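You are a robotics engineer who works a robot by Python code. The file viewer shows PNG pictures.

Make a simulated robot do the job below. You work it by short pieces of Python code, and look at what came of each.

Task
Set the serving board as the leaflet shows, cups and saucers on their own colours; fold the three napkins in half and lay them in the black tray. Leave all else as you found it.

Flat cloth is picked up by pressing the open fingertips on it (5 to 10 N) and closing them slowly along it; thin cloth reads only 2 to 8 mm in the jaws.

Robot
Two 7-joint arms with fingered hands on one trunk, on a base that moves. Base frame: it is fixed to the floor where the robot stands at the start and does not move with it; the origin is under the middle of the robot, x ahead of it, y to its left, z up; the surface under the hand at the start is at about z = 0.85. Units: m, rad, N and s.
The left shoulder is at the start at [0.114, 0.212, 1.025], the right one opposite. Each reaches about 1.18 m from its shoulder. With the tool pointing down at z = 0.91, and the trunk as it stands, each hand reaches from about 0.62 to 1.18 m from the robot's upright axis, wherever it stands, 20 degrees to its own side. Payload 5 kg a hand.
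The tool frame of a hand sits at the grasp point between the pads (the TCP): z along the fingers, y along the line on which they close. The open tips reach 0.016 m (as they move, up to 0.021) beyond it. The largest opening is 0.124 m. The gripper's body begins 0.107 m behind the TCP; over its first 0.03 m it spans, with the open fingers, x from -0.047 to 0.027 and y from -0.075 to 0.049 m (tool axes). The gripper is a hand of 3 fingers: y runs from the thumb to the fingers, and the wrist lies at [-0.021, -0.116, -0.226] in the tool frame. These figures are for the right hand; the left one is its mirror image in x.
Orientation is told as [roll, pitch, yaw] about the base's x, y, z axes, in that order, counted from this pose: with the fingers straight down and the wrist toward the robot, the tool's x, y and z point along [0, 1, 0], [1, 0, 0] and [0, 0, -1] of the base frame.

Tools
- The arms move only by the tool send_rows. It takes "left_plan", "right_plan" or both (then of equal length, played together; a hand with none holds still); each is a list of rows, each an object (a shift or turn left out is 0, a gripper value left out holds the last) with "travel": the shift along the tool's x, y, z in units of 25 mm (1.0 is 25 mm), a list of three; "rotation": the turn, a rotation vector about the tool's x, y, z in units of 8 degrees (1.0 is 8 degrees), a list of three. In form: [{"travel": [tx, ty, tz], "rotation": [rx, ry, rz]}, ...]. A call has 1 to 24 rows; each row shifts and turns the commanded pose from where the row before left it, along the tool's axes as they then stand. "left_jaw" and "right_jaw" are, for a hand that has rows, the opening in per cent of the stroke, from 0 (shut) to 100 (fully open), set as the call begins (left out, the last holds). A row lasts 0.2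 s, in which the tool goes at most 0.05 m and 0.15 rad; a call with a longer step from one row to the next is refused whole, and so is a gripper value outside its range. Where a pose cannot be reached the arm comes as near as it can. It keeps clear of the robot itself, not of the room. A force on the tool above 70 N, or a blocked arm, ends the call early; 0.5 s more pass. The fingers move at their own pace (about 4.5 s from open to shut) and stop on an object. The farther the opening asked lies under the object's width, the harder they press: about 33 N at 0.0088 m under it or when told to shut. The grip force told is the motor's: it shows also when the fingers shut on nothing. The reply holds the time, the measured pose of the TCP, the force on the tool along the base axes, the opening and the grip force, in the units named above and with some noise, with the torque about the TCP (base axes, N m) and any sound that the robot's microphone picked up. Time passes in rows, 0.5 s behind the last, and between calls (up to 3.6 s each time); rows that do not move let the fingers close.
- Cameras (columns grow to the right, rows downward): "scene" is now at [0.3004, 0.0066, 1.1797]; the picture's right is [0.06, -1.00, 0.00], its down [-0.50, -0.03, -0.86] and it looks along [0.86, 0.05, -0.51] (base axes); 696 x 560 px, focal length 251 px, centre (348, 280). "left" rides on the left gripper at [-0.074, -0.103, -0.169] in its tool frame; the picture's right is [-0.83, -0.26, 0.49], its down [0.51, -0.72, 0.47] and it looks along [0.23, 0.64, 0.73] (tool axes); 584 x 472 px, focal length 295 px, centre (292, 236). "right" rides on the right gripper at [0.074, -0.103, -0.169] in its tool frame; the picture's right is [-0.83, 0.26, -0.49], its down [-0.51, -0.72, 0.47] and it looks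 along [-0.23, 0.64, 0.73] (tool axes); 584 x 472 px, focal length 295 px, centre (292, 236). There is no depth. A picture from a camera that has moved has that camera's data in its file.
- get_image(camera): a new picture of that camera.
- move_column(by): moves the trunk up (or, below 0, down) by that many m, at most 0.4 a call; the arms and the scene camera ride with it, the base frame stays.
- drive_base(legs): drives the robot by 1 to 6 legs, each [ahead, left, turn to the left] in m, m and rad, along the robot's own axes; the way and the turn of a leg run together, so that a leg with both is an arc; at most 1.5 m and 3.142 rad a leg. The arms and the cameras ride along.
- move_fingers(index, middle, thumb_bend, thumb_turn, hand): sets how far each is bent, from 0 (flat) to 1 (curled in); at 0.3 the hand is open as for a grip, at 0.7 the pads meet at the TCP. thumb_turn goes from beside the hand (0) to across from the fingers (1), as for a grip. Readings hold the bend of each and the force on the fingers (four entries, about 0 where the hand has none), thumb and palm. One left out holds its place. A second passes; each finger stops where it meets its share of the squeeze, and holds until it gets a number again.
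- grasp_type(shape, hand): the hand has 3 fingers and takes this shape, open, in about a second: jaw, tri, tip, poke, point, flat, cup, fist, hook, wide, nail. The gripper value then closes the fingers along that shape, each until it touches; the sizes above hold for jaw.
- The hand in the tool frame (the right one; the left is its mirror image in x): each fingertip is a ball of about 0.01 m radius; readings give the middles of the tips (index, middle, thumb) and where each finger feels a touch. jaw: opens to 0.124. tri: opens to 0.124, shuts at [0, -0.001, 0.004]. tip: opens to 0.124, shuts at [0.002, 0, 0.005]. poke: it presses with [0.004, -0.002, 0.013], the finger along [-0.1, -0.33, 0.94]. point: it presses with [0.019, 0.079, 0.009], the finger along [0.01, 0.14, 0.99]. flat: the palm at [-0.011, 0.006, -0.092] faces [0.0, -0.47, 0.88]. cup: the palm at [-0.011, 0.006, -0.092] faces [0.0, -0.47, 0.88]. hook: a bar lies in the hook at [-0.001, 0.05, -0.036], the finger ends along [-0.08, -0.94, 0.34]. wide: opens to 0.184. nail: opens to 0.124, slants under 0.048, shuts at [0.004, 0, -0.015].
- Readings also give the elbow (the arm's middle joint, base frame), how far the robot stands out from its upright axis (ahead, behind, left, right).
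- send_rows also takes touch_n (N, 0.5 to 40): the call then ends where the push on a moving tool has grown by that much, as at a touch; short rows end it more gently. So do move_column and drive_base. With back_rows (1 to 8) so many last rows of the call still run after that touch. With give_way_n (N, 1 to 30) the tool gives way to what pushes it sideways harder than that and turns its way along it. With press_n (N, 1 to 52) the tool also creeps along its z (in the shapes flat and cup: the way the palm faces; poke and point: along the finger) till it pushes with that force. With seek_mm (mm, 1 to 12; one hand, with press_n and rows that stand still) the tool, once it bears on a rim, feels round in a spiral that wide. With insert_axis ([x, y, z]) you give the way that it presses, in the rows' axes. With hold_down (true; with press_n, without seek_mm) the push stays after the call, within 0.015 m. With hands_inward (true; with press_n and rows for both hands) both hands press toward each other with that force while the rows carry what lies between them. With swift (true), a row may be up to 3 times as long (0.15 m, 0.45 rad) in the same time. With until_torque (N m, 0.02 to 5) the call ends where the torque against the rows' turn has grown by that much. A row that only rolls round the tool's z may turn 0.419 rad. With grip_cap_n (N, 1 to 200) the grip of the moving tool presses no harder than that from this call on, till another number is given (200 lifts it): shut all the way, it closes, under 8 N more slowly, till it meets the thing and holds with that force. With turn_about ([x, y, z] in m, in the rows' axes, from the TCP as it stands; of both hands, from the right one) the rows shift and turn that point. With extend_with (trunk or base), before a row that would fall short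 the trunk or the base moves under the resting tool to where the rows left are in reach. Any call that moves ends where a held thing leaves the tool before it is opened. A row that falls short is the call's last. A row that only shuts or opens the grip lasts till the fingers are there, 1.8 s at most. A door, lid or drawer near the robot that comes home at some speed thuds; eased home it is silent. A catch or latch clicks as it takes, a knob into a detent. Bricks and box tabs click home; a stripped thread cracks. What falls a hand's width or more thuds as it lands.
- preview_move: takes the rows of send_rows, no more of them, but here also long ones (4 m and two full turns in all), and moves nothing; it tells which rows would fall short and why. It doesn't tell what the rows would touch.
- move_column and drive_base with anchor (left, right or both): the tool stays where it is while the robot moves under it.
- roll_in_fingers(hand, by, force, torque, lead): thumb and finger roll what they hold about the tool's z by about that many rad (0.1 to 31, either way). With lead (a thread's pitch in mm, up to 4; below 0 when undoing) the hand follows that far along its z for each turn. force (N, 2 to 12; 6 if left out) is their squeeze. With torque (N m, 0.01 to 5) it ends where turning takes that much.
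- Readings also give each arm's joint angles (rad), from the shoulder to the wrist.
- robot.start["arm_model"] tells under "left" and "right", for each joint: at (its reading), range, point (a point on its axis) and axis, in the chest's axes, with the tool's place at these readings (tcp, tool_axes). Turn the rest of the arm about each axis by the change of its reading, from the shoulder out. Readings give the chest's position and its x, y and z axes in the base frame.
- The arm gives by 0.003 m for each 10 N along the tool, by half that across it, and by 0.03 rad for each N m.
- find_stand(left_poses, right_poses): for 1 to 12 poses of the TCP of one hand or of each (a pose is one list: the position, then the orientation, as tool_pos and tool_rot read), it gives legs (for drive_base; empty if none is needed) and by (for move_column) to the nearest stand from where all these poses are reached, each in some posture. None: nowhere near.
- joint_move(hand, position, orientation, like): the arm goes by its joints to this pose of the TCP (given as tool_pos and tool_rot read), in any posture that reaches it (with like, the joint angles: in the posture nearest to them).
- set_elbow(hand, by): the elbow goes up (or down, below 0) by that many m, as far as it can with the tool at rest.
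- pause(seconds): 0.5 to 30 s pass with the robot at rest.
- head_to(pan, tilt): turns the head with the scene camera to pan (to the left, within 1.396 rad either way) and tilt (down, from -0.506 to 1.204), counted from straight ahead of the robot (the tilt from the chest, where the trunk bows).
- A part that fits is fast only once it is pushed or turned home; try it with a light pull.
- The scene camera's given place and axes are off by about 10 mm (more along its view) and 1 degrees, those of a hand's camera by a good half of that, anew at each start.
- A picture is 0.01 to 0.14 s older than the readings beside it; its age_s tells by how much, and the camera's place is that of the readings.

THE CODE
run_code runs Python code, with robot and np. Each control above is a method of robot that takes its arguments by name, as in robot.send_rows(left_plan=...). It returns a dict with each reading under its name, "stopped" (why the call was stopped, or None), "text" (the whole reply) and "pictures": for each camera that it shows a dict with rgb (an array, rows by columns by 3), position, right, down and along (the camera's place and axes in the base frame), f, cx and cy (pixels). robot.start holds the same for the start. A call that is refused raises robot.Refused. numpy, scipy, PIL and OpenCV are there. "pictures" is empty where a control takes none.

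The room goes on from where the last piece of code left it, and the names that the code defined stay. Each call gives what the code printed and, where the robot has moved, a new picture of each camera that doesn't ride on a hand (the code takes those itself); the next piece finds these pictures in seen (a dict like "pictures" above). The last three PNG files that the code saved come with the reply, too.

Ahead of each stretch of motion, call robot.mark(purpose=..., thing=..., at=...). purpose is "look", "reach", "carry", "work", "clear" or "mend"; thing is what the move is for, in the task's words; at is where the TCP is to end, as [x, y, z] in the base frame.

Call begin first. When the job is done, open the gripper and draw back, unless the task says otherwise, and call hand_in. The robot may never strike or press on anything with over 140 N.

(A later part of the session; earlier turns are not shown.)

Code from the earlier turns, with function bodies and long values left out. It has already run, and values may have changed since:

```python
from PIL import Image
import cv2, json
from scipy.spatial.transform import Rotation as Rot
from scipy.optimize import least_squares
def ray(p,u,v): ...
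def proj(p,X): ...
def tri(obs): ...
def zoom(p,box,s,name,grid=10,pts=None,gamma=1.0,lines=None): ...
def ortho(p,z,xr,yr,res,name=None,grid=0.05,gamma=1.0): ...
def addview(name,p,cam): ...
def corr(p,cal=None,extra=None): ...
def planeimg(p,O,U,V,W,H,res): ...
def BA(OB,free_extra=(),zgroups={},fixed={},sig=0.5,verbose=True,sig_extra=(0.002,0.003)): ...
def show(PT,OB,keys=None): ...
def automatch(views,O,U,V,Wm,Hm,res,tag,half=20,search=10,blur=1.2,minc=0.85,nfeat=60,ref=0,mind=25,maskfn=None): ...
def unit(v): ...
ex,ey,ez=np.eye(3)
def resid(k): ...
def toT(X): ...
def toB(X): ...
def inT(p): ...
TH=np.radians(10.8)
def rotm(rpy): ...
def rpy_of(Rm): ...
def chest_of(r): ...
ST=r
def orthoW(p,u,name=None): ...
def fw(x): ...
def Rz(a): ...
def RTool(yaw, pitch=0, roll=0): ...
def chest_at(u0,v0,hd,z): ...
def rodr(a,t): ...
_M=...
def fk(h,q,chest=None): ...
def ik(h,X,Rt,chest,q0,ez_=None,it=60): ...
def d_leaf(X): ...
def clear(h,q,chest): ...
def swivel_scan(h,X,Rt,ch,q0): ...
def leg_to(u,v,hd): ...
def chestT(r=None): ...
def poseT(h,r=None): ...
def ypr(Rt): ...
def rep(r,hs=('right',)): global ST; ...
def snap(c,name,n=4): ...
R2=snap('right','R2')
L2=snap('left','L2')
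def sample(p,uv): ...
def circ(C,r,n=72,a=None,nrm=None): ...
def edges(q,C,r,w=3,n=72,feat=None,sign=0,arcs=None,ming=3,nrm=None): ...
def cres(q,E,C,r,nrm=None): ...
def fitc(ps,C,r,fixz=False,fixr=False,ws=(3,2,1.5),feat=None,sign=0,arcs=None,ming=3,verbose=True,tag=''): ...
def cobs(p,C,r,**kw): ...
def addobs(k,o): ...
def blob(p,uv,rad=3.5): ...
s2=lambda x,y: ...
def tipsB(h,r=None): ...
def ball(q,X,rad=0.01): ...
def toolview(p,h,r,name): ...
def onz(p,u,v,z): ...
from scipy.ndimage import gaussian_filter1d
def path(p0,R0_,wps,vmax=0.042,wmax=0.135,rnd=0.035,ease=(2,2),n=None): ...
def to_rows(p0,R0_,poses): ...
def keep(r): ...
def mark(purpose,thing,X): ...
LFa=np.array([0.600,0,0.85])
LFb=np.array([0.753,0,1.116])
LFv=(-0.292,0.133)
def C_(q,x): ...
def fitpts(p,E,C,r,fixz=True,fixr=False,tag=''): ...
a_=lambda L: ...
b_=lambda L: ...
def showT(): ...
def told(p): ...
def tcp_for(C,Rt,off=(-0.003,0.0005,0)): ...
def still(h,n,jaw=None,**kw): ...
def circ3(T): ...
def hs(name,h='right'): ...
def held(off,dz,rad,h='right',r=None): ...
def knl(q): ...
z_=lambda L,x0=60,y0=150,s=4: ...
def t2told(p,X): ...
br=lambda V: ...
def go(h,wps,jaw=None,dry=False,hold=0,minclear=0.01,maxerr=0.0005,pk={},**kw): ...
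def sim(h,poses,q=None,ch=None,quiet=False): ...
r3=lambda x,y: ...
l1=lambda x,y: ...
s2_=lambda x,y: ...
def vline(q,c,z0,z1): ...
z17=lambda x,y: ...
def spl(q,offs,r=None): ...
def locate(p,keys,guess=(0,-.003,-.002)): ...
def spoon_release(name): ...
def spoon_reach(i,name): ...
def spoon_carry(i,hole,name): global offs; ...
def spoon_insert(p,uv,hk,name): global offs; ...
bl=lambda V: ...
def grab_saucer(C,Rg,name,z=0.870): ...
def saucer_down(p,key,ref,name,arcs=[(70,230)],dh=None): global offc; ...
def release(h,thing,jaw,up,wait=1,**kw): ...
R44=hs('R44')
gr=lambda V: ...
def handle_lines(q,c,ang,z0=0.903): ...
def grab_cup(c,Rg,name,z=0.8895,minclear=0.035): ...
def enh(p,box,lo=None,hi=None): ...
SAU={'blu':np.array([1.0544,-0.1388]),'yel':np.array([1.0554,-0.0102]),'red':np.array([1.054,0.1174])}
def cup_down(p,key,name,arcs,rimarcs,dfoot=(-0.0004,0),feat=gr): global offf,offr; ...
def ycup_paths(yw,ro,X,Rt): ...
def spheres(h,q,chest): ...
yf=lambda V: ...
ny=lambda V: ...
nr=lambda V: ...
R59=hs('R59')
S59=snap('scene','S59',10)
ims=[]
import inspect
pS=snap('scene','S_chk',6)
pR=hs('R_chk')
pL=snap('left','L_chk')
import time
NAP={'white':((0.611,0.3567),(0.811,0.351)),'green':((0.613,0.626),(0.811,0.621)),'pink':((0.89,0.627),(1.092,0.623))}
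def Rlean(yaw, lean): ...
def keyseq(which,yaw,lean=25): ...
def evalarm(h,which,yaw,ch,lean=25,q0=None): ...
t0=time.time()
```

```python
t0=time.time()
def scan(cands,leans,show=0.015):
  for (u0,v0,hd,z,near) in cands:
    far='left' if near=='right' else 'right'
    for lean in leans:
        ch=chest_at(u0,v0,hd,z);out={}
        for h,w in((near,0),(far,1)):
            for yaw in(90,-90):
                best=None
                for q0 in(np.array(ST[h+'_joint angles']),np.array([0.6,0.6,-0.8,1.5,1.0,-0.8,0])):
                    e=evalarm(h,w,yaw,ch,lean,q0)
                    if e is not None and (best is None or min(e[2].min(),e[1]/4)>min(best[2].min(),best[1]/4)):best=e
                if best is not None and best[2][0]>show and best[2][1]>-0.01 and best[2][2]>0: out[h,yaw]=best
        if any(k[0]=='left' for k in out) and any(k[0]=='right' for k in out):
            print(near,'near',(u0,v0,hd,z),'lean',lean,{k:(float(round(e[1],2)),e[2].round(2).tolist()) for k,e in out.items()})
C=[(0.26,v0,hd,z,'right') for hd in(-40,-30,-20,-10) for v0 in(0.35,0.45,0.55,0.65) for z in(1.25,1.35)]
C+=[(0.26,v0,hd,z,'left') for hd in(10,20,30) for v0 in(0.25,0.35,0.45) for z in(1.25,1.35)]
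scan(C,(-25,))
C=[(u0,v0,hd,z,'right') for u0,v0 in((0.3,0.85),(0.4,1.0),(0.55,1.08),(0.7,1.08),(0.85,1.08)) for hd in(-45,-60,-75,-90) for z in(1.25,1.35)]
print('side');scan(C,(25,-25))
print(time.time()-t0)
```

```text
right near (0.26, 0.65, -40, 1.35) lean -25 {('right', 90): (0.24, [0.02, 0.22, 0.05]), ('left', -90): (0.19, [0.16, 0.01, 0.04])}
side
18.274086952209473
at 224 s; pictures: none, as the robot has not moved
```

```python
def ik_sw(h,X,Rt,ch,q0):
    return ik(h,X,Rt,ch,q0,None,60)
def evalarm2(h,which,yaw,ch,lean,q0,dz=0):
    S=keyseq(which,yaw,lean);rg=_M[h][5]
    q,e=ik(h,*S[0],ch,q0,None,80)
    if dz:
        z=fk(h,q,ch)[0][3,2]
        for k in range(1,5): q,e=ik(h,*S[0],ch,q,z+dz*k/4,30)
    Q=[];er=[];mg=[];cl=[];pX,pR=S[0]
    for X,Rt in S:
        for f in(1/3,2/3): q,e=ik(h,pX+(X-pX)*f,Rt,ch,q,None,6)
        q,e=ik(h,X,Rt,ch,q,None,25);pX=X;Q.append(q);er.append(e);mg.append(np.min(np.minimum(q-rg[:,0],rg[:,1]-q)));cl.append(clear(h,q,ch))
    return np.array(Q),np.array(er),np.array(mg),np.array(cl)
t0=time.time()
for st in[(0.26,0.65,-40,1.35),(0.26,0.65,-30,1.33),(0.28,0.72,-45,1.35),(0.26,0.58,-35,1.35),(0.26,0.5,-25,1.35),(0.3,0.78,-50,1.35),(0.3,0.7,-40,1.38)]:
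    ch=chest_at(*st)
    for lean in(20,-20):
        s=f'{st} {lean}: '
        for h,w,yaw in(('right',0,90),('left',1,-90)):
          for dz in((0,0.1) if h=='right' else (0,)):
            Q,er,mg,cl=evalarm2(h,w,yaw,ch,lean,np.array(ST[h+'_joint angles']),dz)
            s+=f'| {h[0]} dz{dz} er {er.max():.3f}@{er.argmax()} mg {mg.min():.2f}@{mg.argmin()} cl {cl.min(0).round(2)}@{cl.argmin(0)[0]} ez {fk(h,Q[0],ch)[0][3,2]:.2f} '
        print(s)
print(time.time()-t0)
```

```text
(0.26, 0.65, -40, 1.35) 20: | r dz0 er 0.782@6 mg 0.00@6 cl [-0.02  0.15  0.05]@16 ez 1.12 | r dz0.1 er 1.521@14 mg 0.00@11 cl [-0.03  0.21 -0.47]@5 ez 1.22 | l dz0 er 0.000@8 mg 0.19@14 cl [0.16 0.01 0.05]@2 ez 1.07 
(0.26, 0.65, -40, 1.35) -20: | r dz0 er 0.000@14 mg 0.24@7 cl [0.02 0.22 0.05]@3 ez 1.12 | r dz0.1 er 0.000@14 mg 0.25@7 cl [0.04 0.22 0.05]@3 ez 1.22 | l dz0 er 0.000@8 mg 0.19@14 cl [0.16 0.01 0.05]@2 ez 1.07 
(0.26, 0.65, -30, 1.33) 20: | r dz0 er 0.000@14 mg 0.27@14 cl [-0.07  0.22  0.05]@16 ez 1.13 | r dz0.1 er 0.000@12 mg 0.27@14 cl [-0.06  0.22  0.05]@4 ez 1.23 | l dz0 er 0.015@16 mg 0.00@10 cl [0.16 0.01 0.05]@2 ez 1.04 
(0.26, 0.65, -30, 1.33) -20: | r dz0 er 0.000@14 mg 0.27@14 cl [0.   0.22 0.05]@9 ez 1.13 | r dz0.1 er 0.000@0 mg 0.27@14 cl [0.03 0.22 0.05]@9 ez 1.23 | l dz0 er 0.000@9 mg 0.24@14 cl [0.16 0.01 0.05]@2 ez 1.04 
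(0.28, 0.72, -45, 1.35) 20: | r dz0 er 0.050@4 mg 0.07@4 cl [-0.03  0.23  0.06]@17 ez 1.12 | r dz0.1 er 0.052@16 mg 0.07@16 cl [-0.02  0.23  0.06]@11 ez 1.22 | l dz0 er 0.000@2 mg 0.14@14 cl [0.16 0.01 0.05]@2 ez 1.07 
(0.28, 0.72, -45, 1.35) -20: | r dz0 er 0.000@14 mg 0.27@7 cl [0.05 0.22 0.05]@3 ez 1.12 | r dz0.1 er 0.000@14 mg 0.28@7 cl [0.06 0.22 0.05]@3 ez 1.22 | l dz0 er 0.000@2 mg 0.14@14 cl [0.16 0.01 0.05]@2 ez 1.07 
(0.26, 0.58, -35, 1.35) 20: | r dz0 er 0.000@15 mg 0.24@7 cl [-0.07  0.22  0.05]@4 ez 1.12 | r dz0.1 er 0.000@12 mg 0.25@7 cl [-0.06  0.22  0.05]@4 ez 1.22 | l dz0 er 0.000@15 mg 0.21@14 cl [0.16 0.01 0.05]@2 ez 1.07 
(0.26, 0.58, -35, 1.35) -20: | r dz0 er 0.000@16 mg 0.24@7 cl [0.01 0.22 0.05]@9 ez 1.12 | r dz0.1 er 0.000@16 mg 0.25@7 cl [0.03 0.22 0.05]@9 ez 1.22 | l dz0 er 0.284@16 mg 0.00@15 cl [0.16 0.01 0.05]@2 ez 1.07 
(0.26, 0.5, -25, 1.35) 20: | r dz0 er 0.000@2 mg 0.24@2 cl [-0.07  0.21  0.05]@16 ez 1.12 | r dz0.1 er 0.000@2 mg 0.24@2 cl [-0.07  0.22  0.05]@10 ez 1.22 | l dz0 er 0.000@8 mg 0.29@14 cl [0.16 0.01 0.05]@2 ez 1.07 
(0.26, 0.5, -25, 1.35) -20: | r dz0 er 0.000@2 mg 0.24@2 cl [-0.02  0.21  0.05]@10 ez 1.12 | r dz0.1 er 0.000@2 mg 0.24@2 cl [0.02 0.21 0.05]@10 ez 1.22 | l dz0 er 0.000@8 mg 0.29@14 cl [0.16 0.01 0.05]@2 ez 1.07 
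(0.3, 0.78, -50, 1.35) 20: | r dz0 er 0.075@4 mg 0.00@4 cl [0.   0.23 0.06]@17 ez 1.13 | r dz0.1 er 0.077@4 mg 0.00@4 cl [0.01 0.23 0.06]@17 ez 1.23 | l dz0 er 0.000@4 mg 0.11@14 cl [0.16 0.01 0.05]@2 ez 1.07 
(0.3, 0.78, -50, 1.35) -20: | r dz0 er 1.385@13 mg 0.00@9 cl [0.06 0.23 0.05]@3 ez 1.13 | r dz0.1 er 1.462@14 mg 0.00@9 cl [ 0.07  0.23 -0.36]@1 ez 1.23 | l dz0 er 0.000@12 mg 0.11@14 cl [0.16 0.01 0.05]@2 ez 1.07 
(0.3, 0.7, -40, 1.38) 20: | r dz0 er 0.027@16 mg 0.10@16 cl [-0.01  0.22  0.06]@5 ez 1.15 | r dz0.1 er 0.028@16 mg 0.10@16 cl [-0.01  0.22  0.06]@16 ez 1.25 | l dz0 er 0.000@8 mg 0.16@14 cl [0.16 0.01 0.05]@2 ez 1.08 
(0.3, 0.7, -40, 1.38) -20: | r dz0 er 0.000@4 mg 0.30@14 cl [0.03 0.22 0.05]@3 ez 1.15 | r dz0.1 er 0.000@16 mg 0.30@14 cl [0.05 0.22 0.05]@3 ez 1.25 | l dz0 er 0.000@8 mg 0.16@14 cl [0.16 0.01 0.05]@2 ez 1.08 
2.2371022701263428
at 224 s; pictures: none, as the robot has not moved
```

```python
qR=told(pR);X0,R0=poseT('right')
camoff=R0.T@(qR['position']-X0);camax={k:R0.T@qR[k] for k in('right','down','along')}
def vcam(X,Rt):
    q=dict(qR);q['position']=np.array(X)+Rt@camoff
    for k in camax:q[k]=Rt@camax[k]
    return q
for X,y in[((1.02,-0.06,1.04),(46,0,20)),((1.0,-0.08,1.06),(55,0,15)),((1.0,-0.05,1.06),(46,0,10)),((0.98,-0.08,1.1),(60,0,10)),((1.03,-0.05,1.03),(30,0,20)),((1.02,-0.04,1.08),(46,0,0))]:
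    q=vcam(X,RTool(*y));c=np.array([1.055,-0.01,0.917])
    print(X,y,proj(q,c).round(),np.linalg.norm(c-q['position']).round(3),(c-q['position']).round(2))
    go('right',[((1.05,0.10,1.01),R0),(X,RTool(*y))],dry=True)
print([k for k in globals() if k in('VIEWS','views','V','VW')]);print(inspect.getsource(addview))
```

```text
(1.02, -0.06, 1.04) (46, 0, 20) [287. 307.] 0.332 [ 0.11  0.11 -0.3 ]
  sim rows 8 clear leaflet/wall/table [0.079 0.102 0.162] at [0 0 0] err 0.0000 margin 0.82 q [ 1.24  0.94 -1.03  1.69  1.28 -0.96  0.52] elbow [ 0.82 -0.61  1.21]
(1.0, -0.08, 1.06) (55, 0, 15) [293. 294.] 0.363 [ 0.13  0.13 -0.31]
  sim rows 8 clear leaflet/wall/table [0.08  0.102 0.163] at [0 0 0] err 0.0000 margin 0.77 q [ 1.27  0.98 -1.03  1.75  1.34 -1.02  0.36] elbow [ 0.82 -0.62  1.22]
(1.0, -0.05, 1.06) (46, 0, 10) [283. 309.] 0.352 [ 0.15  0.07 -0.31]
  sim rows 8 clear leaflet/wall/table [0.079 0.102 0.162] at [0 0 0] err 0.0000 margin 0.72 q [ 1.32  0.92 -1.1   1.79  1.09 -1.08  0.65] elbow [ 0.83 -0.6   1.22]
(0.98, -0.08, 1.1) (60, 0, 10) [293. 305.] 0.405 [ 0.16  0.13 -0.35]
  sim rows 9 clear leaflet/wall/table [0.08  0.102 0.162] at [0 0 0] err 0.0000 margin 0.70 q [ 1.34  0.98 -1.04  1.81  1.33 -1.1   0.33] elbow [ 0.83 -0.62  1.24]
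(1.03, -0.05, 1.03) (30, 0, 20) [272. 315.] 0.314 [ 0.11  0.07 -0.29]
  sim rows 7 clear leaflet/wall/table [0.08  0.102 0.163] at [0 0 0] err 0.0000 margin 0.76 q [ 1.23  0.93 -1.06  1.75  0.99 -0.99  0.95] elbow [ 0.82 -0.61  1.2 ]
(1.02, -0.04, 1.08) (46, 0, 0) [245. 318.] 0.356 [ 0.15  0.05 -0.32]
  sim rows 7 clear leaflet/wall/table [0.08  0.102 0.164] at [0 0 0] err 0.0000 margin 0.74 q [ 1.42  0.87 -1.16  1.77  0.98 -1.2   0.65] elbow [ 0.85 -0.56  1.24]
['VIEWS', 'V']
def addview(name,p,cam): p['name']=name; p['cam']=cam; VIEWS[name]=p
at 224 s; pictures: none, as the robot has not moved
```

```python
Xw=np.array([1.0,-0.045,1.06]);Rw=RTool(48,0,8)
mark('clear','red cup',Xw)
r=go('right',[((1.05,0.105,1.015),R0),(Xw,Rw)],pk=dict(ease=(2,1)))
pY=hs('R_yel');q=told(pY);c=proj(q,[1.055,-0.01,0.905]).astype(int);print(c)
Image.fromarray(pY['rgb']).resize((1168,944),Image.BICUBIC).save('a.png')
zoom(pY,(c[0]-60,c[1]-55,c[0]+60,c[1]+55),9,'b.png',gamma=0.8)
```

```text
sim rows 7 clear leaflet/wall/table [0.079 0.102 0.163] at [0 0 0] err 0.0000 margin 0.73 q [ 1.34  0.91 -1.11  1.78  1.08 -1.1   0.61] elbow [ 0.84 -0.59  1.23]
t 226.1 stopped None
   ["right joints allow a turn about the tool's z of: [2.618, -3.316]"]
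  right [ 0.9995 -0.0445  1.06  ] ypr [47.8 -0.4  8.2] F [-0.2 -1.   0.3] gap 0.0766 gf 0.1 [0.0, 0.0, 0.0, 0.1, 0.0, 0.0] elbow [ 0.84 -0.59  1.23] clear [0.145 0.176 0.254] q [ 1.34  0.91 -1.12  1.79  1.08 -1.09  0.62]
[279 316]
at 226 s; pictures: scene, a.png, b.png
```

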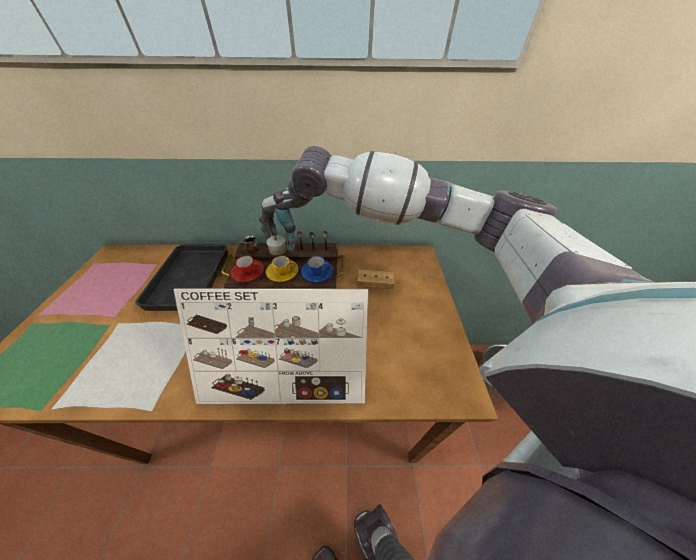

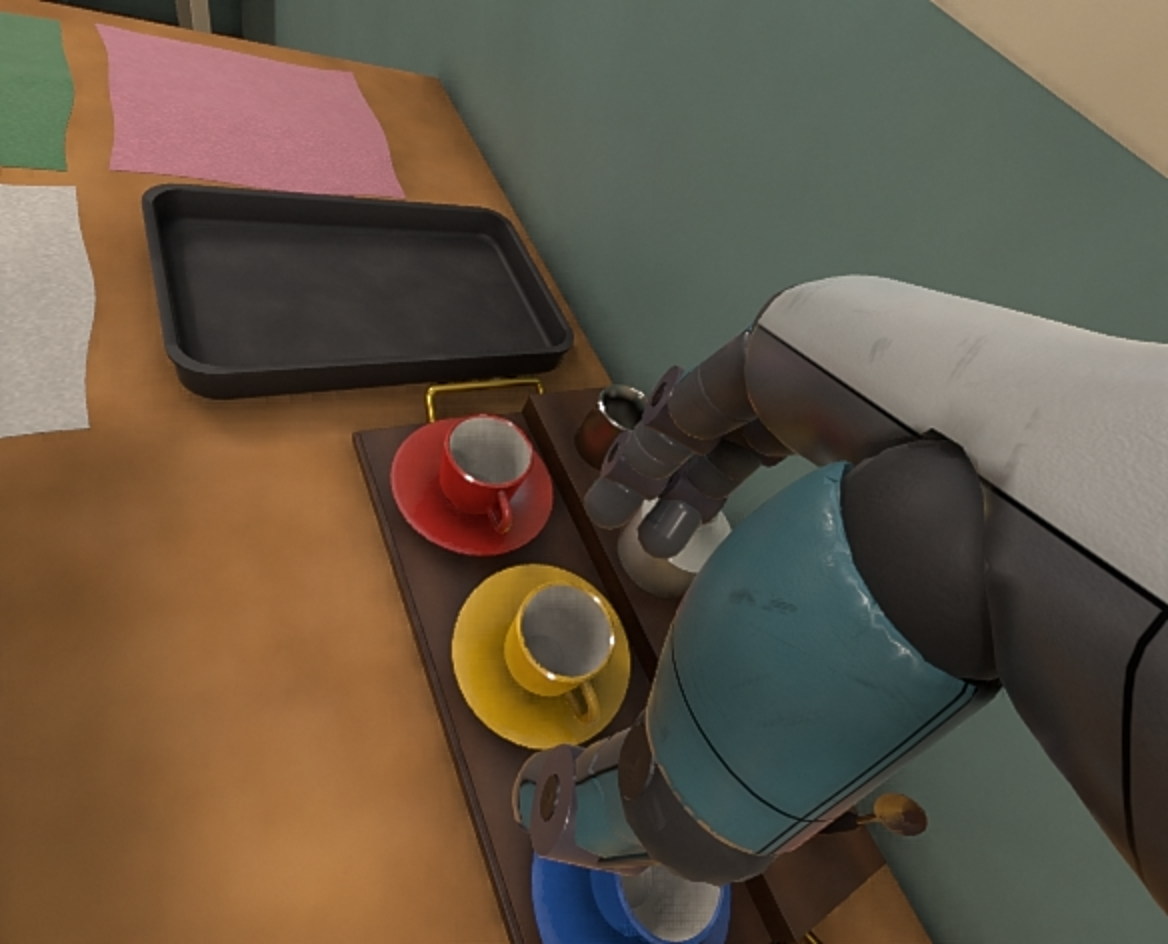

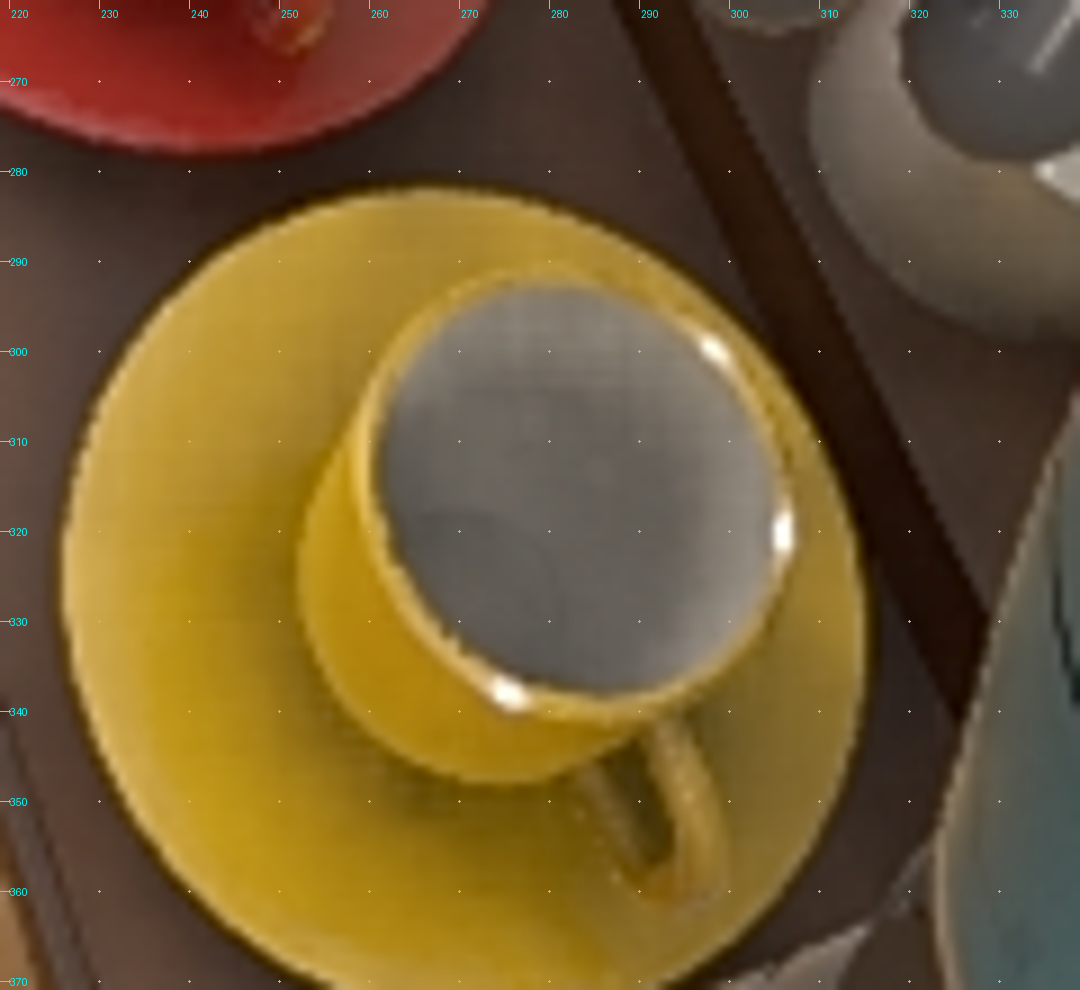

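```python
pY=snap('right','R_yel',12);pY['st']=ST;q=told(pY)
from scipy.ndimage import map_coordinates
def tcirc(x,n=120):
    a=np.linspace(0,2*np.pi,n,endpoint=False);Rm=Rot.from_rotvec([x[4],x[5],0]).as_matrix()
    return x[:3]+(np.c_[np.cos(a),np.sin(a),0*a]*x[3])@Rm.T
def fit_tilt(q,x0,F,sign,fixr=False,w=2.5,tag=''):
    x=np.array(x0,float)
    for w in(3,2,1.5,1.5):
        P=proj(q,tcirc(x));T=np.roll(P,-1,0)-np.roll(P,1,0);N=np.c_[T[:,1],-T[:,0]];N/=np.linalg.norm(N,axis=1)[:,None]
        N*=np.sign(((P-P.mean(0))*N).sum(1))[:,None]
        s=np.arange(-w-1,w+1.01,0.1);E=[];Wt=[]
        for p,n in zip(P,N):
            v=map_coordinates(F,[(p[1]+s*n[1])-.5,(p[0]+s*n[0])-.5],order=3);g=sign*np.gradient(gaussian_filter1d(v,3))
            k=10+np.argmax(g[10:-10]);E.append(p+s[k]*n);Wt.append(g[k])
        E=np.array(E);Wt=np.array(Wt);E=E[Wt>0.45*np.median(Wt)]
        def f(y):
            z=x.copy();z[[0,1,3,4,5]]=y;Rm=Rot.from_rotvec([z[4],z[5],0]).as_matrix();nn=Rm[:,2]
            D=np.array([ray(q,*e)[1] for e in E]);o=q['position'];Xp=o+D*(((z[:3]-o)@nn)/(D@nn))[:,None]
            return (np.linalg.norm(Xp-z[:3],axis=1)-z[3])*1000
        so=least_squares(f,x[[0,1,3,4,5]],loss='cauchy',f_scale=0.3,x_scale=[.001,.001,.001,.02,.02]);x[[0,1,3,4,5]]=so.x
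    print(tag,x[:4].round(4),'tilt about u,v deg',np.degrees(x[4:]).round(1),'res',np.median(abs(so.fun)).round(2),len(E));return x
A=q['rgb'].astype(float)
Fy=(A[...,0]+A[...,1])/2-A[...,2];Fr=A[...,0]-(A[...,1]+A[...,2])/2
xy=fit_tilt(q,[1.054,-0.013,0.917,0.0255,0,0],Fy,1,tag='yel cup')
xr=fit_tilt(q,[1.054,0.117,0.917,0.0255,0,0],Fr,1,tag='red cup')
sy=fit_tilt(q,[1.055,-0.010,0.876,0.057,0,0],Fy,-1,tag='yel sau')
sr=fit_tilt(q,[1.054,0.117,0.876,0.057,0,0],Fr,-1,tag='red sau')
zoom(q,(185,195,325,385),6,'b.png',gamma=0.8,grid=0,lines=[proj(q,tcirc(x)) for x in(xy,xr,sy,sr)])
```

```text
yel cup [ 1.0551 -0.0116  0.917   0.0271] tilt about u,v deg [-0.9 -0.4] res 0.12 119
red cup [1.0546 0.117  0.917  0.027 ] tilt about u,v deg [-1.2  0.6] res 0.15 118
yel sau [ 1.0563 -0.0098  0.876   0.0585] tilt about u,v deg [-0.4 -0.5] res 0.13 120
red sau [1.0546 0.1179 0.876  0.0583] tilt about u,v deg [-0.2 -0.2] res 0.13 105
at 226 s; pictures: b.png
```

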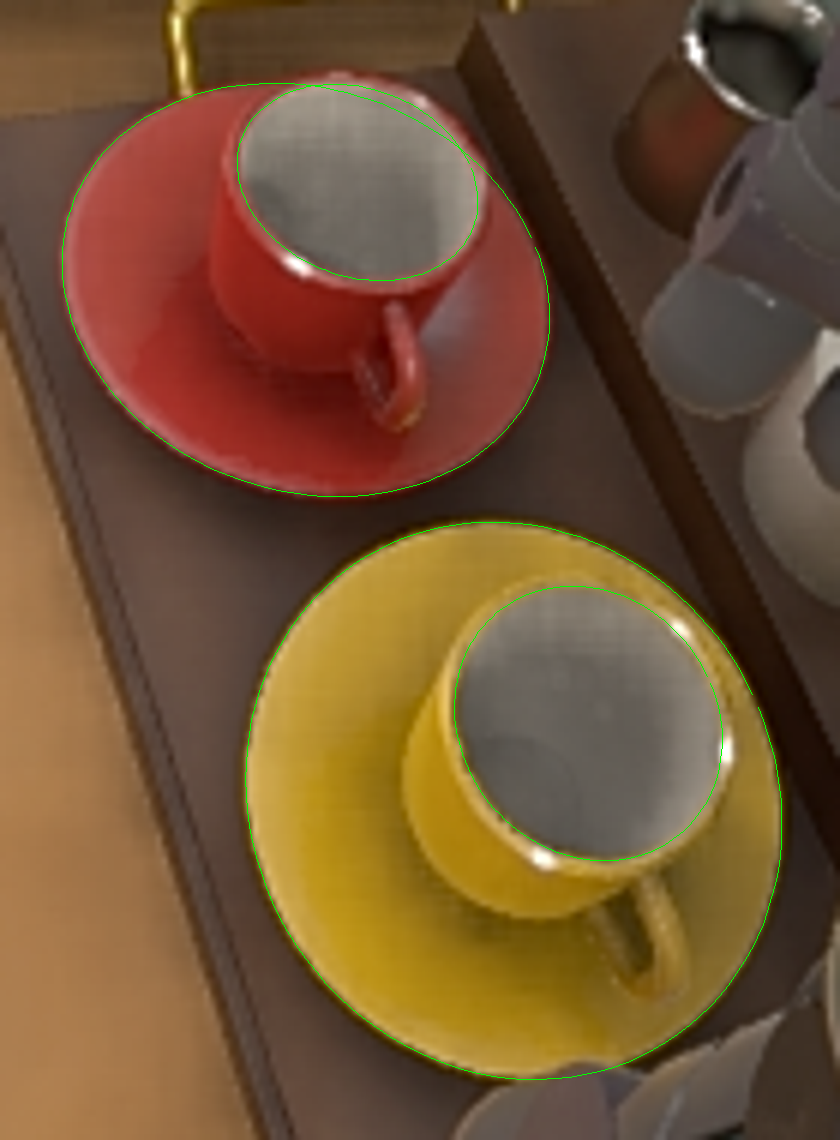

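```python
def baseT():
    x,y,h=ST['robot x, y, heading'];p=toT([x,y,0]);return p[0],p[1],np.degrees(h-TH)
def arc_states(leg,n=20):
    u,v,hd=baseT();out=[]
    for f in np.linspace(0,1,n+1):
        th=leg[2]*f;d=np.array(leg[:2])*f
        if abs(th)>1e-6:d=np.array([[np.sin(th),-(1-np.cos(th))],[1-np.cos(th),np.sin(th)]])/th@d
        p=np.array([u,v])+Rz(np.radians(hd))[:2,:2]@d;out.append((p[0],p[1],hd+np.degrees(th)))
    return out
def chest_moved(st):
    u,v,hd=baseT();cp,Rc=chestT();Rd=Rz(np.radians(st[2]-hd))
    return np.array([st[0],st[1],0])+Rd@(cp-[u,v,0]),Rd@Rc
def armarm(qL,qR,ch):
    a=spheres('left',qL,ch);b=spheres('right',qR,ch)
    return (np.linalg.norm(a[:,None,:3]-b[None,:,:3],axis=2)-a[:,None,3]-b[None,:,3]).min()
print(baseT())
STAND=(0.25,0.72,-45)
leg=leg_to(*STAND);print(leg)
Xc=np.array([0.78,-0.08,1.25]);Rc_=RTool(100)
poses=go('right',[((0.93,-0.05,1.19),RTool(70,0,4)),(Xc,Rc_)],dry=True)
qR1,_,_=sim('right',poses,quiet=True);qL1=np.array(ST['left_joint angles'])
for st in arc_states(leg,10):
    ch=chest_moved(st);print(np.round(st,2),np.round(clear('right',qR1,ch),2),np.round(clear('left',qL1,ch),2),fk('right',qR1,ch)[2].round(2),fk('left',qL1,ch)[2].round(2))
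chN=chest_moved(STAND)
def seq(h,w,yaw,q,ch,lean=-20):
    _,_,X,Rt=fk(h,q,ch);Q=[]
    for k,(Xn,Rn) in enumerate(keyseq(w,yaw,lean)):
        ps=path(X,Rt,[(Xn,Rn)]);q,cl,er=sim(h,ps,q,ch,True);rg=_M[h][5];X,Rt=Xn,Rn;Q.append(q)
        print(h[0],k,Xn.round(2),'cl',cl.round(3),'er %.4f mg %.2f'%(er,np.min(np.minimum(q-rg[:,0],rg[:,1]-q))),q.round(2),fk(h,q,ch)[0][3].round(2))
    return Q
QR=seq('right',0,90,qR1,chN);QL=seq('left',1,-90,qL1,chN)
print([round(armarm(a,b,chN),3) for a,b in zip(QL,QR)])
```

```text
(np.float64(0.2596619664513237), np.float64(-0.28357876009784583), np.float64(32.51560931189023))
[-0.12828762792234177, 1.0768444072538381, -1.3529026041820607]
  sim rows 10 clear leaflet/wall/table [0.15  0.184 0.266] at [0 0 0] err 0.0000 margin 0.38 q [ 1.56  0.95 -0.99  2.13  1.67 -1.33 -0.02] elbow [ 0.85 -0.6   1.3 ]
[ 0.26 -0.28 32.52] [0.19 0.31 0.36] [0.42 0.62 0.33] [ 0.78 -0.08  1.25] [0.56 0.4  1.33]
[ 0.2  -0.2  24.76] [0.18 0.39 0.36] [0.43 0.59 0.33] [ 0.74 -0.06  1.25] [0.59 0.44 1.33]
[ 0.15 -0.1  17.01] [0.19 0.45 0.36] [0.45 0.55 0.33] [ 0.7  -0.04  1.25] [0.62 0.48 1.33]
[0.11 0.   9.26] [0.2  0.5  0.36] [0.46 0.52 0.33] [ 0.67 -0.02  1.25] [0.66 0.51 1.33]
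[0.09 0.11 1.51] [0.21 0.55 0.36] [0.48 0.47 0.33] [0.64 0.01 1.25] [0.7  0.54 1.33]
[ 0.08  0.22 -6.24] [0.22 0.58 0.36] [0.49 0.43 0.33] [0.61 0.05 1.25] [0.74 0.56 1.33]
[  0.08   0.32 -13.99] [0.22 0.6  0.36] [0.51 0.38 0.33] [0.59 0.09 1.25] [0.79 0.58 1.33]
[  0.11   0.43 -21.75] [0.23 0.61 0.36] [0.52 0.34 0.33] [0.57 0.13 1.25] [0.84 0.59 1.33]
[  0.14   0.53 -29.5 ] [0.24 0.62 0.36] [0.53 0.29 0.33] [0.56 0.17 1.25] [0.89 0.59 1.33]
[  0.19   0.63 -37.25] [0.25 0.62 0.36] [0.54 0.24 0.33] [0.56 0.21 1.25] [0.94 0.58 1.33]
[  0.25   0.72 -45.  ] [0.27 0.61 0.36] [0.54 0.2  0.33] [0.56 0.26 1.25] [0.99 0.57 1.33]
r 0 [0.61 0.36 0.95] cl [0.097 0.553 0.146] er 0.0000 mg 0.56 [ 1.26  0.6  -1.25  1.82  1.75 -1.45 -1.24] [0.21 0.12 1.15]
r 1 [0.61 0.36 0.86] cl [0.066 0.553 0.059] er 0.0000 mg 0.63 [ 1.17  0.58 -1.3   1.73  1.67 -1.38 -1.34] [0.2  0.14 1.11]
r 2 [0.61 0.36 1.  ] cl [0.07  0.551 0.07 ] er 0.0000 mg 0.52 [ 1.31  0.6  -1.22  1.86  1.8  -1.49 -1.18] [0.21 0.12 1.17]
r 3 [0.94 0.27 0.99] cl [0.037 0.24  0.187] er 0.0189 mg 0.21 [ 1.59 -0.19 -1.24  0.33  1.78 -1.67 -1.84] [0.53 0.32 1.27]
r 4 [0.94 0.38 0.88] cl [0.065 0.187 0.155] er 0.4790 mg 0.00 [ 1.86 -0.4  -1.38  0.03  1.66 -1.55 -3.  ] [0.58 0.4  1.39]
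r 5 [0.94 0.4  0.95] cl [0.202 0.199 0.281] er 0.4741 mg 0.00 [ 1.82 -0.4  -1.45  0.03  1.61 -1.62 -3.  ] [0.58 0.4  1.37]
r 6 [0.89 0.63 0.95] cl [0.153 0.202 0.208] er 0.5073 mg 0.00 [ 1.7  -0.4  -1.51  0.03  1.59 -1.89 -3.  ] [0.58 0.41 1.31]
r 7 [0.89 0.63 0.86] cl [0.131 0.207 0.164] er 0.4999 mg 0.00 [ 1.65 -0.4  -1.47  0.03  1.65 -1.8  -3.  ] [0.58 0.41 1.29]
r 8 [0.89 0.63 1.  ] cl [0.137 0.207 0.175] er 0.5001 mg 0.00 [ 1.67 -0.4  -1.55  0.03  1.59 -1.96 -3.  ] [0.58 0.41 1.3 ]
r 9 [0.94 0.27 0.99] cl [0.087 0.203 0.188] er 0.4871 mg 0.00 [ 1.64 -0.32 -1.32  0.03  1.85 -1.7  -2.  ] [0.56 0.37 1.29]
r 10 [0.94 0.38 0.88] cl [0.082 0.224 0.054] er 0.0154 mg 0.18 [ 1.49 -0.22 -1.54  0.65  1.61 -1.37 -1.53] [0.53 0.34 1.21]
r 11 [0.94 0.4  0.95] cl [0.131 0.226 0.092] er 0.0000 mg 0.22 [ 1.57 -0.18 -1.51  0.81  1.63 -1.43 -1.4 ] [0.53 0.31 1.25]
r 12 [0.61 0.63 0.95] cl [0.132 0.235 0.13 ] er 0.0000 mg 0.47 [ 1.34  0.3  -1.54  2.04  1.54 -1.16 -0.71] [0.34 0.18 1.15]
r 13 [0.61 0.63 0.86] cl [0.221 0.538 0.059] er 0.0000 mg 0.57 [ 1.25  0.3  -1.62  1.95  1.46 -1.09 -0.81] [0.33 0.19 1.11]
r 14 [0.61 0.63 1.  ] cl [0.222 0.537 0.07 ] er 0.0000 mg 0.43 [ 1.4   0.29 -1.49  2.08  1.59 -1.2  -0.66] [0.35 0.17 1.17]
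r 15 [0.94 0.27 0.99] cl [0.051 0.237 0.187] er 0.0190 mg 0.22 [ 1.61 -0.18 -1.34  0.33  1.88 -1.65 -1.85] [0.53 0.31 1.27]
r 16 [0.94 0.38 0.88] cl [0.067 0.226 0.054] er 0.0136 mg 0.18 [ 1.5  -0.22 -1.56  0.65  1.64 -1.36 -1.53] [0.53 0.34 1.22]
r 17 [0.94 0.4  0.95] cl [0.131 0.226 0.092] er 0.0000 mg 0.23 [ 1.58 -0.18 -1.54  0.81  1.66 -1.42 -1.4 ] [0.53 0.31 1.25]
l 0 [0.81 0.35 0.95] cl [0.172 0.203 0.144] er 0.0000 mg 0.60 [ 0.89  0.76 -0.76  1.92  0.99 -1.18  0.03] [0.81 0.9  1.08]
l 1 [0.81 0.35 0.86] cl [0.176 0.327 0.059] er 0.0000 mg 0.69 [ 0.8   0.73 -0.8   1.82  0.92 -1.06 -0.03] [0.79 0.91 1.05]
l 2 [0.81 0.35 1.  ] cl [0.162 0.321 0.07 ] er 0.0000 mg 0.56 [ 0.94  0.77 -0.74  1.95  1.03 -1.26  0.06] [0.83 0.89 1.1 ]
l 3 [1.14 0.27 0.99] cl [0.163 0.01  0.163] er 0.0000 mg 0.69 [ 1.37  0.46 -0.71  0.72  1.28 -1.19 -0.8 ] [0.85 0.7  1.2 ]
l 4 [1.14 0.38 0.88] cl [0.381 0.01  0.05 ] er 0.0000 mg 0.91 [ 0.96  0.63 -0.43  0.95  1.61 -0.98 -1.14] [0.82 0.84 1.08]
l 5 [1.14 0.4  0.95] cl [0.446 0.014 0.087] er 0.0000 mg 0.99 [ 0.96  0.72 -0.43  1.1   1.6  -1.02 -0.99] [0.83 0.87 1.1 ]
l 6 [1.09 0.62 0.95] cl [0.449 0.017 0.126] er 0.0000 mg 0.88 [ 0.68  1.12 -0.41  1.5   1.6  -1.12 -0.77] [0.81 1.06 1.17]
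l 7 [1.09 0.62 0.86] cl [0.544 0.06  0.059] er 0.0000 mg 0.96 [ 0.62  1.05 -0.44  1.41  1.57 -1.04 -0.87] [0.8  1.05 1.13]
l 8 [1.09 0.62 1.  ] cl [0.536 0.059 0.07 ] er 0.0000 mg 0.83 [ 0.72  1.16 -0.4   1.54  1.61 -1.18 -0.72] [0.82 1.07 1.19]
l 9 [1.14 0.27 0.99] cl [0.377 0.01  0.186] er 0.0000 mg 0.69 [ 1.37  0.46 -0.68  0.72  1.25 -1.21 -0.8 ] [0.85 0.69 1.19]
l 10 [1.14 0.38 0.88] cl [0.381 0.01  0.05 ] er 0.0000 mg 0.91 [ 0.95  0.62 -0.4   0.95  1.58 -0.99 -1.14] [0.81 0.83 1.08]
l 11 [1.14 0.4  0.95] cl [0.446 0.014 0.087] er 0.0000 mg 0.97 [ 0.95  0.71 -0.4   1.1   1.58 -1.04 -0.99] [0.83 0.87 1.09]
l 12 [0.81 0.62 0.95] cl [0.396 0.024 0.126] er 0.0000 mg 0.26 [ 0.1   1.41 -0.23  2.25  1.27 -0.75 -0.09] [0.77 1.17 1.27]
l 13 [0.81 0.62 0.86] cl [0.43  0.333 0.059] er 0.0000 mg 0.36 [ 0.1   1.26 -0.34  2.15  1.15 -0.74 -0.17] [0.75 1.16 1.19]
l 14 [0.81 0.62 1.  ] cl [0.424 0.333 0.07 ] er 0.0000 mg 0.22 [ 0.08  1.53 -0.16  2.3   1.37 -0.72 -0.05] [0.78 1.17 1.33]
l 15 [1.14 0.27 0.99] cl [0.325 0.01  0.172] er 0.0000 mg 0.69 [ 1.35  0.44 -0.62  0.72  1.2  -1.23 -0.81] [0.84 0.69 1.19]
l 16 [1.14 0.38 0.88] cl [0.381 0.01  0.05 ] er 0.0000 mg 0.91 [ 0.94  0.59 -0.34  0.95  1.53 -1.02 -1.14] [0.81 0.83 1.07]
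l 17 [1.14 0.4  0.95] cl [0.446 0.014 0.087] er 0.0000 mg 0.93 [ 0.94  0.67 -0.33  1.1   1.52 -1.08 -0.99] [0.82 0.86 1.09]
[np.float64(0.109), np.float64(0.109), np.float64(0.109), np.float64(0.12), np.float64(0.25), np.float64(0.213), np.float64(0.303), np.float64(0.298), np.float64(0.304), np.float64(0.118), np.float64(0.113), np.float64(0.113), np.float64(0.108), np.float64(0.108), np.float64(0.108), np.float64(0.119), np.float64(0.113), np.float64(0.113)]
at 226 s; pictures: none, as the robot has not moved
```

```python
NAP={'white':((0.619,0.3565),(0.803,0.351)),'green':((0.62,0.626),(0.804,0.621)),'pink':((0.899,0.627),(1.083,0.623))}
def keyseq(which,yaw,lean=-22):
    S=[];i=which;ut=(0.946,1.13)[i]
    for n in('white','pink','green'):
        p=NAP[n][i]
        S+=[((*p,0.95),Rlean(yaw,0)),((*p,0.863),Rlean(yaw,0)),((*p,1.0),Rlean(yaw,0))]
        S+=[((ut,0.275,1.0),Rlean(yaw,0)),((ut,0.285,0.95),Rlean(yaw,-5)),((ut,0.375,0.875),Rlean(yaw,lean)),((ut,0.40,0.95),Rlean(yaw,lean))]
    return [(np.array(a),b) for a,b in S]
def evalst(st,dzR=0):
    ch=chest_at(*st);out={}
    for h,w,yaw,q0 in(('right',0,90,qR1),('left',1,-90,qL1)):
        Q,er,mg,cl=evalarm2(h,w,yaw,ch,-22,q0,dzR if h=='right' else 0)
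        out[h]=(er.max(),mg.min(),Q[:,3].min(),cl.min(0))
    return out
res=[]
t0=time.time()
for u0 in(0.25,0.29):
  for v0 in(0.55,0.6,0.65,0.7):
    for hd in(-25,-30,-35,-40):
      for z in(1.30,1.358):
        o=evalst((u0,v0,hd,z))
        if max(o['left'][0],o['right'][0])<1e-3:
            res.append((o['right'][3][0],(u0,v0,hd,z),o))
for c,st,o in sorted(res,key=lambda x:-x[0])[:25]:
    print(st,'leaf %.3f'%c,'R mg %.2f q4 %.2f'%o['right'][1:3],'L mg %.2f q4 %.2f'%o['left'][1:3],o['left'][3].round(3))
print(time.time()-t0)
```

```text
(0.25, 0.7, -40, 1.358) leaf 0.043 R mg 0.26 q4 0.42 L mg 0.23 q4 0.77 [0.159 0.022 0.047]
(0.25, 0.7, -35, 1.358) leaf 0.028 R mg 0.36 q4 0.64 L mg 0.27 q4 0.63 [0.159 0.024 0.047]
(0.25, 0.65, -40, 1.358) leaf 0.023 R mg 0.20 q4 0.64 L mg 0.21 q4 0.93 [0.159 0.021 0.047]
(0.29, 0.7, -40, 1.358) leaf 0.020 R mg 0.31 q4 0.78 L mg 0.14 q4 0.98 [0.159 0.02  0.047]
(0.25, 0.7, -30, 1.358) leaf 0.018 R mg 0.33 q4 0.78 L mg 0.31 q4 0.41 [0.159 0.027 0.047]
(0.25, 0.7, -40, 1.3) leaf 0.015 R mg 0.29 q4 0.66 L mg 0.16 q4 0.91 [0.159 0.02  0.047]
(0.25, 0.65, -35, 1.358) leaf 0.013 R mg 0.30 q4 0.78 L mg 0.24 q4 0.82 [0.159 0.023 0.047]
(0.29, 0.7, -35, 1.358) leaf 0.012 R mg 0.27 q4 0.90 L mg 0.18 q4 0.88 [0.159 0.021 0.047]
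(0.29, 0.65, -40, 1.358) leaf 0.006 R mg 0.29 q4 0.90 L mg 0.11 q4 1.11 [0.159 0.019 0.047]
(0.25, 0.65, -30, 1.358) leaf 0.005 R mg 0.34 q4 0.90 L mg 0.28 q4 0.69 [0.159 0.024 0.047]
(0.29, 0.7, -30, 1.358) leaf 0.004 R mg 0.23 q4 1.00 L mg 0.22 q4 0.75 [0.159 0.022 0.047]
(0.25, 0.7, -35, 1.3) leaf 0.003 R mg 0.31 q4 0.81 L mg 0.20 q4 0.80 [0.159 0.021 0.047]
(0.25, 0.6, -35, 1.358) leaf 0.002 R mg 0.24 q4 0.89 L mg 0.23 q4 0.96 [0.159 0.022 0.047]
(0.25, 0.65, -25, 1.358) leaf -0.001 R mg 0.30 q4 1.00 L mg 0.32 q4 0.51 [0.159 0.026 0.047]
(0.29, 0.65, -35, 1.358) leaf -0.002 R mg 0.28 q4 1.01 L mg 0.15 q4 1.02 [0.159 0.02  0.047]
(0.29, 0.7, -25, 1.358) leaf -0.002 R mg 0.19 q4 1.09 L mg 0.26 q4 0.60 [0.159 0.024 0.047]
(0.25, 0.6, -30, 1.358) leaf -0.004 R mg 0.33 q4 0.99 L mg 0.26 q4 0.85 [0.159 0.023 0.047]
(0.29, 0.7, -40, 1.3) leaf -0.006 R mg 0.25 q4 0.92 L mg 0.07 q4 1.09 [0.159 0.018 0.047]
(0.29, 0.65, -30, 1.358) leaf -0.007 R mg 0.24 q4 1.10 L mg 0.19 q4 0.92 [0.159 0.021 0.047]
(0.25, 0.6, -25, 1.358) leaf -0.007 R mg 0.32 q4 1.08 L mg 0.30 q4 0.73 [0.159 0.025 0.047]
(0.25, 0.7, -30, 1.3) leaf -0.008 R mg 0.27 q4 0.92 L mg 0.24 q4 0.66 [0.159 0.023 0.047]
(0.25, 0.55, -30, 1.358) leaf -0.008 R mg 0.26 q4 1.05 L mg 0.26 q4 0.97 [0.159 0.023 0.047]
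(0.29, 0.6, -35, 1.358) leaf -0.009 R mg 0.30 q4 1.09 L mg 0.14 q4 1.14 [0.159 0.02  0.047]
(0.29, 0.65, -25, 1.358) leaf -0.010 R mg 0.20 q4 1.18 L mg 0.23 q4 0.81 [0.159 0.022 0.047]
(0.25, 0.55, -25, 1.358) leaf -0.011 R mg 0.31 q4 1.14 L mg 0.30 q4 0.87 [0.159 0.024 0.047]
6.678160190582275
at 226 s; pictures: none, as the robot has not moved
```

```python
for st in[(0.25,0.7,-37,1.358),(0.27,0.7,-37,1.358),(0.25,0.7,-35,1.38),(0.27,0.72,-37,1.38),(0.25,0.65,-35,1.358),(0.25,0.6,-30,1.358),(0.25,0.5,-25,1.358),(0.25,0.45,-20,1.358),(0.27,0.75,-37,1.358),(0.3,0.78,-40,1.358)]:
    s=str(st)
    for dz in(0,0.08,0.16,0.24):
        o=evalst(st,dz);s+=' | dz%.2f er %.3f leaf %.3f mg %.2f q4 %.2f'%(dz,o['right'][0],o['right'][3][0],*o['right'][1:3])
    print(s,'|| L er %.3f mg %.2f q4 %.2f'%o['left'][:3])
print(LFa,LFb,LFv)
```

```text
(0.25, 0.7, -37, 1.358) | dz0.00 er 0.000 leaf 0.033 mg 0.32 q4 0.57 | dz0.08 er 0.000 leaf 0.041 mg 0.33 q4 0.57 | dz0.16 er 0.000 leaf 0.053 mg 0.31 q4 0.57 | dz0.24 er 0.000 leaf 0.064 mg 0.21 q4 0.57 || L er 0.000 mg 0.25 q4 0.69
(0.27, 0.7, -37, 1.358) | dz0.00 er 0.000 leaf 0.022 mg 0.34 q4 0.73 | dz0.08 er 0.000 leaf 0.034 mg 0.34 q4 0.73 | dz0.16 er 0.000 leaf 0.049 mg 0.34 q4 0.73 | dz0.24 er 0.000 leaf 0.062 mg 0.17 q4 0.73 || L er 0.000 mg 0.21 q4 0.82
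(0.25, 0.7, -35, 1.38) | dz0.00 er 0.000 leaf 0.039 mg 0.35 q4 0.55 | dz0.08 er 0.000 leaf 0.048 mg 0.36 q4 0.55 | dz0.16 er 0.000 leaf 0.059 mg 0.33 q4 0.55 | dz0.24 er 0.000 leaf 0.064 mg 0.17 q4 0.55 || L er 0.000 mg 0.30 q4 0.53
(0.27, 0.72, -37, 1.38) | dz0.00 er 0.000 leaf 0.040 mg 0.37 q4 0.57 | dz0.08 er 0.000 leaf 0.049 mg 0.37 q4 0.57 | dz0.16 er 0.000 leaf 0.061 mg 0.35 q4 0.57 | dz0.24 er 0.000 leaf 0.065 mg 0.15 q4 0.57 || L er 0.000 mg 0.25 q4 0.66
(0.25, 0.65, -35, 1.358) | dz0.00 er 0.000 leaf 0.013 mg 0.30 q4 0.78 | dz0.08 er 0.000 leaf 0.026 mg 0.31 q4 0.78 | dz0.16 er 0.000 leaf 0.042 mg 0.29 q4 0.78 | dz0.24 er 0.000 leaf 0.055 mg 0.19 q4 0.78 || L er 0.000 mg 0.24 q4 0.82
(0.25, 0.6, -30, 1.358) | dz0.00 er 0.000 leaf -0.004 mg 0.33 q4 0.99 | dz0.08 er 0.000 leaf 0.019 mg 0.34 q4 0.99 | dz0.16 er 0.000 leaf 0.039 mg 0.32 q4 0.99 | dz0.24 er 0.000 leaf 0.052 mg 0.08 q4 0.99 || L er 0.000 mg 0.26 q4 0.85
(0.25, 0.5, -25, 1.358) | dz0.00 er 0.000 leaf -0.015 mg 0.27 q4 1.14 | dz0.08 er 0.000 leaf 0.016 mg 0.28 q4 1.14 | dz0.16 er 0.000 leaf 0.042 mg 0.26 q4 1.14 | dz0.24 er 0.000 leaf 0.058 mg 0.00 q4 1.14 || L er 0.000 mg 0.31 q4 0.94
(0.25, 0.45, -20, 1.358) | dz0.00 er 0.000 leaf -0.022 mg 0.24 q4 1.16 | dz0.08 er 0.000 leaf 0.017 mg 0.24 q4 1.16 | dz0.16 er 0.000 leaf 0.047 mg 0.24 q4 1.16 | dz0.24 er 0.000 leaf 0.063 mg 0.24 q4 1.16 || L er 0.000 mg 0.36 q4 0.88
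(0.27, 0.75, -37, 1.358) | dz0.00 er 0.000 leaf 0.042 mg 0.33 q4 0.53 | dz0.08 er 0.000 leaf 0.050 mg 0.35 q4 0.53 | dz0.16 er 0.000 leaf 0.062 mg 0.35 q4 0.53 | dz0.24 er 0.000 leaf 0.066 mg 0.17 q4 0.53 || L er 0.000 mg 0.24 q4 0.60
(0.3, 0.78, -40, 1.358) | dz0.00 er 0.000 leaf 0.046 mg 0.31 q4 0.55 | dz0.08 er 0.000 leaf 0.054 mg 0.31 q4 0.55 | dz0.16 er 0.000 leaf 0.064 mg 0.31 q4 0.55 | dz0.24 er 0.000 leaf 0.067 mg 0.15 q4 0.55 || L er 0.000 mg 0.18 q4 0.74
[0.6  0.   0.85] [0.753 0.    1.116] (-0.292, 0.133)
at 226 s; pictures: none, as the robot has not moved
```

```python
mark('clear','serving board',Xc)
r=go('right',[((0.93,-0.05,1.19),RTool(70,0,4)),(Xc,Rc_)],jaw=40,pk=dict(ease=(1,2)))
mark('look','way to the napkins',Xc)
r=robot.head_to(pan=0.36,tilt=0.8);rep(r,('left','right'))
p=snap('scene','S_left',3);Image.fromarray(p['rgb']).resize((1392,1120),Image.BICUBIC).save('a.png')
ortho(inT(p),0.0,(-0.6,1.3),(-0.4,2.4),0.003,'b.png',grid=0.2);
```

```text
sim rows 9 clear leaflet/wall/table [0.153 0.188 0.273] at [0 0 0] err 0.0000 margin 0.38 q [ 1.56  0.95 -0.99  2.13  1.67 -1.33 -0.02] elbow [ 0.85 -0.6   1.3 ]
t 228.4 stopped None
   ["right joints allow a turn about the tool's z of: [3.316, -2.967]"]
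  right [ 0.7812 -0.0806  1.2517] ypr [100.    0.    0.2] F [-0.1 -0.3 -0.3] gap 0.0493 gf 0.1 [0.0, 0.0, 0.0, 0.0, 0.0, 0.0] elbow [ 0.85 -0.6   1.3 ] clear [0.187 0.308 0.362] q [ 1.55  0.94 -0.98  2.13  1.67 -1.33 -0.02]
t 230.0 stopped None
  left [0.5629 0.4017 1.3347] ypr [32.4 -0.3 -0.2] F [ 0.1 -0.1  0. ] gap 0.1239 gf 0.0 [0.1, 0.0, 0.0, 0.1, 0.0, 0.0] elbow [0.12 0.38 1.27] clear [0.418 0.619 0.336] q [ 1.27  1.12 -0.42  1.98  1.2  -1.74  0.55]
  right [ 0.7813 -0.0802  1.2515] ypr [99.9  0.   0.4] F [-0.1 -0.4 -0.3] gap 0.0493 gf 0.0 [0.0, 0.0, 0.0, 0.0, 0.0, 0.0] elbow [ 0.85 -0.6   1.3 ] clear [0.187 0.308 0.362] q [ 1.55  0.94 -0.98  2.12  1.67 -1.33 -0.02]
at 230 s; pictures: scene, a.png, b.png
```

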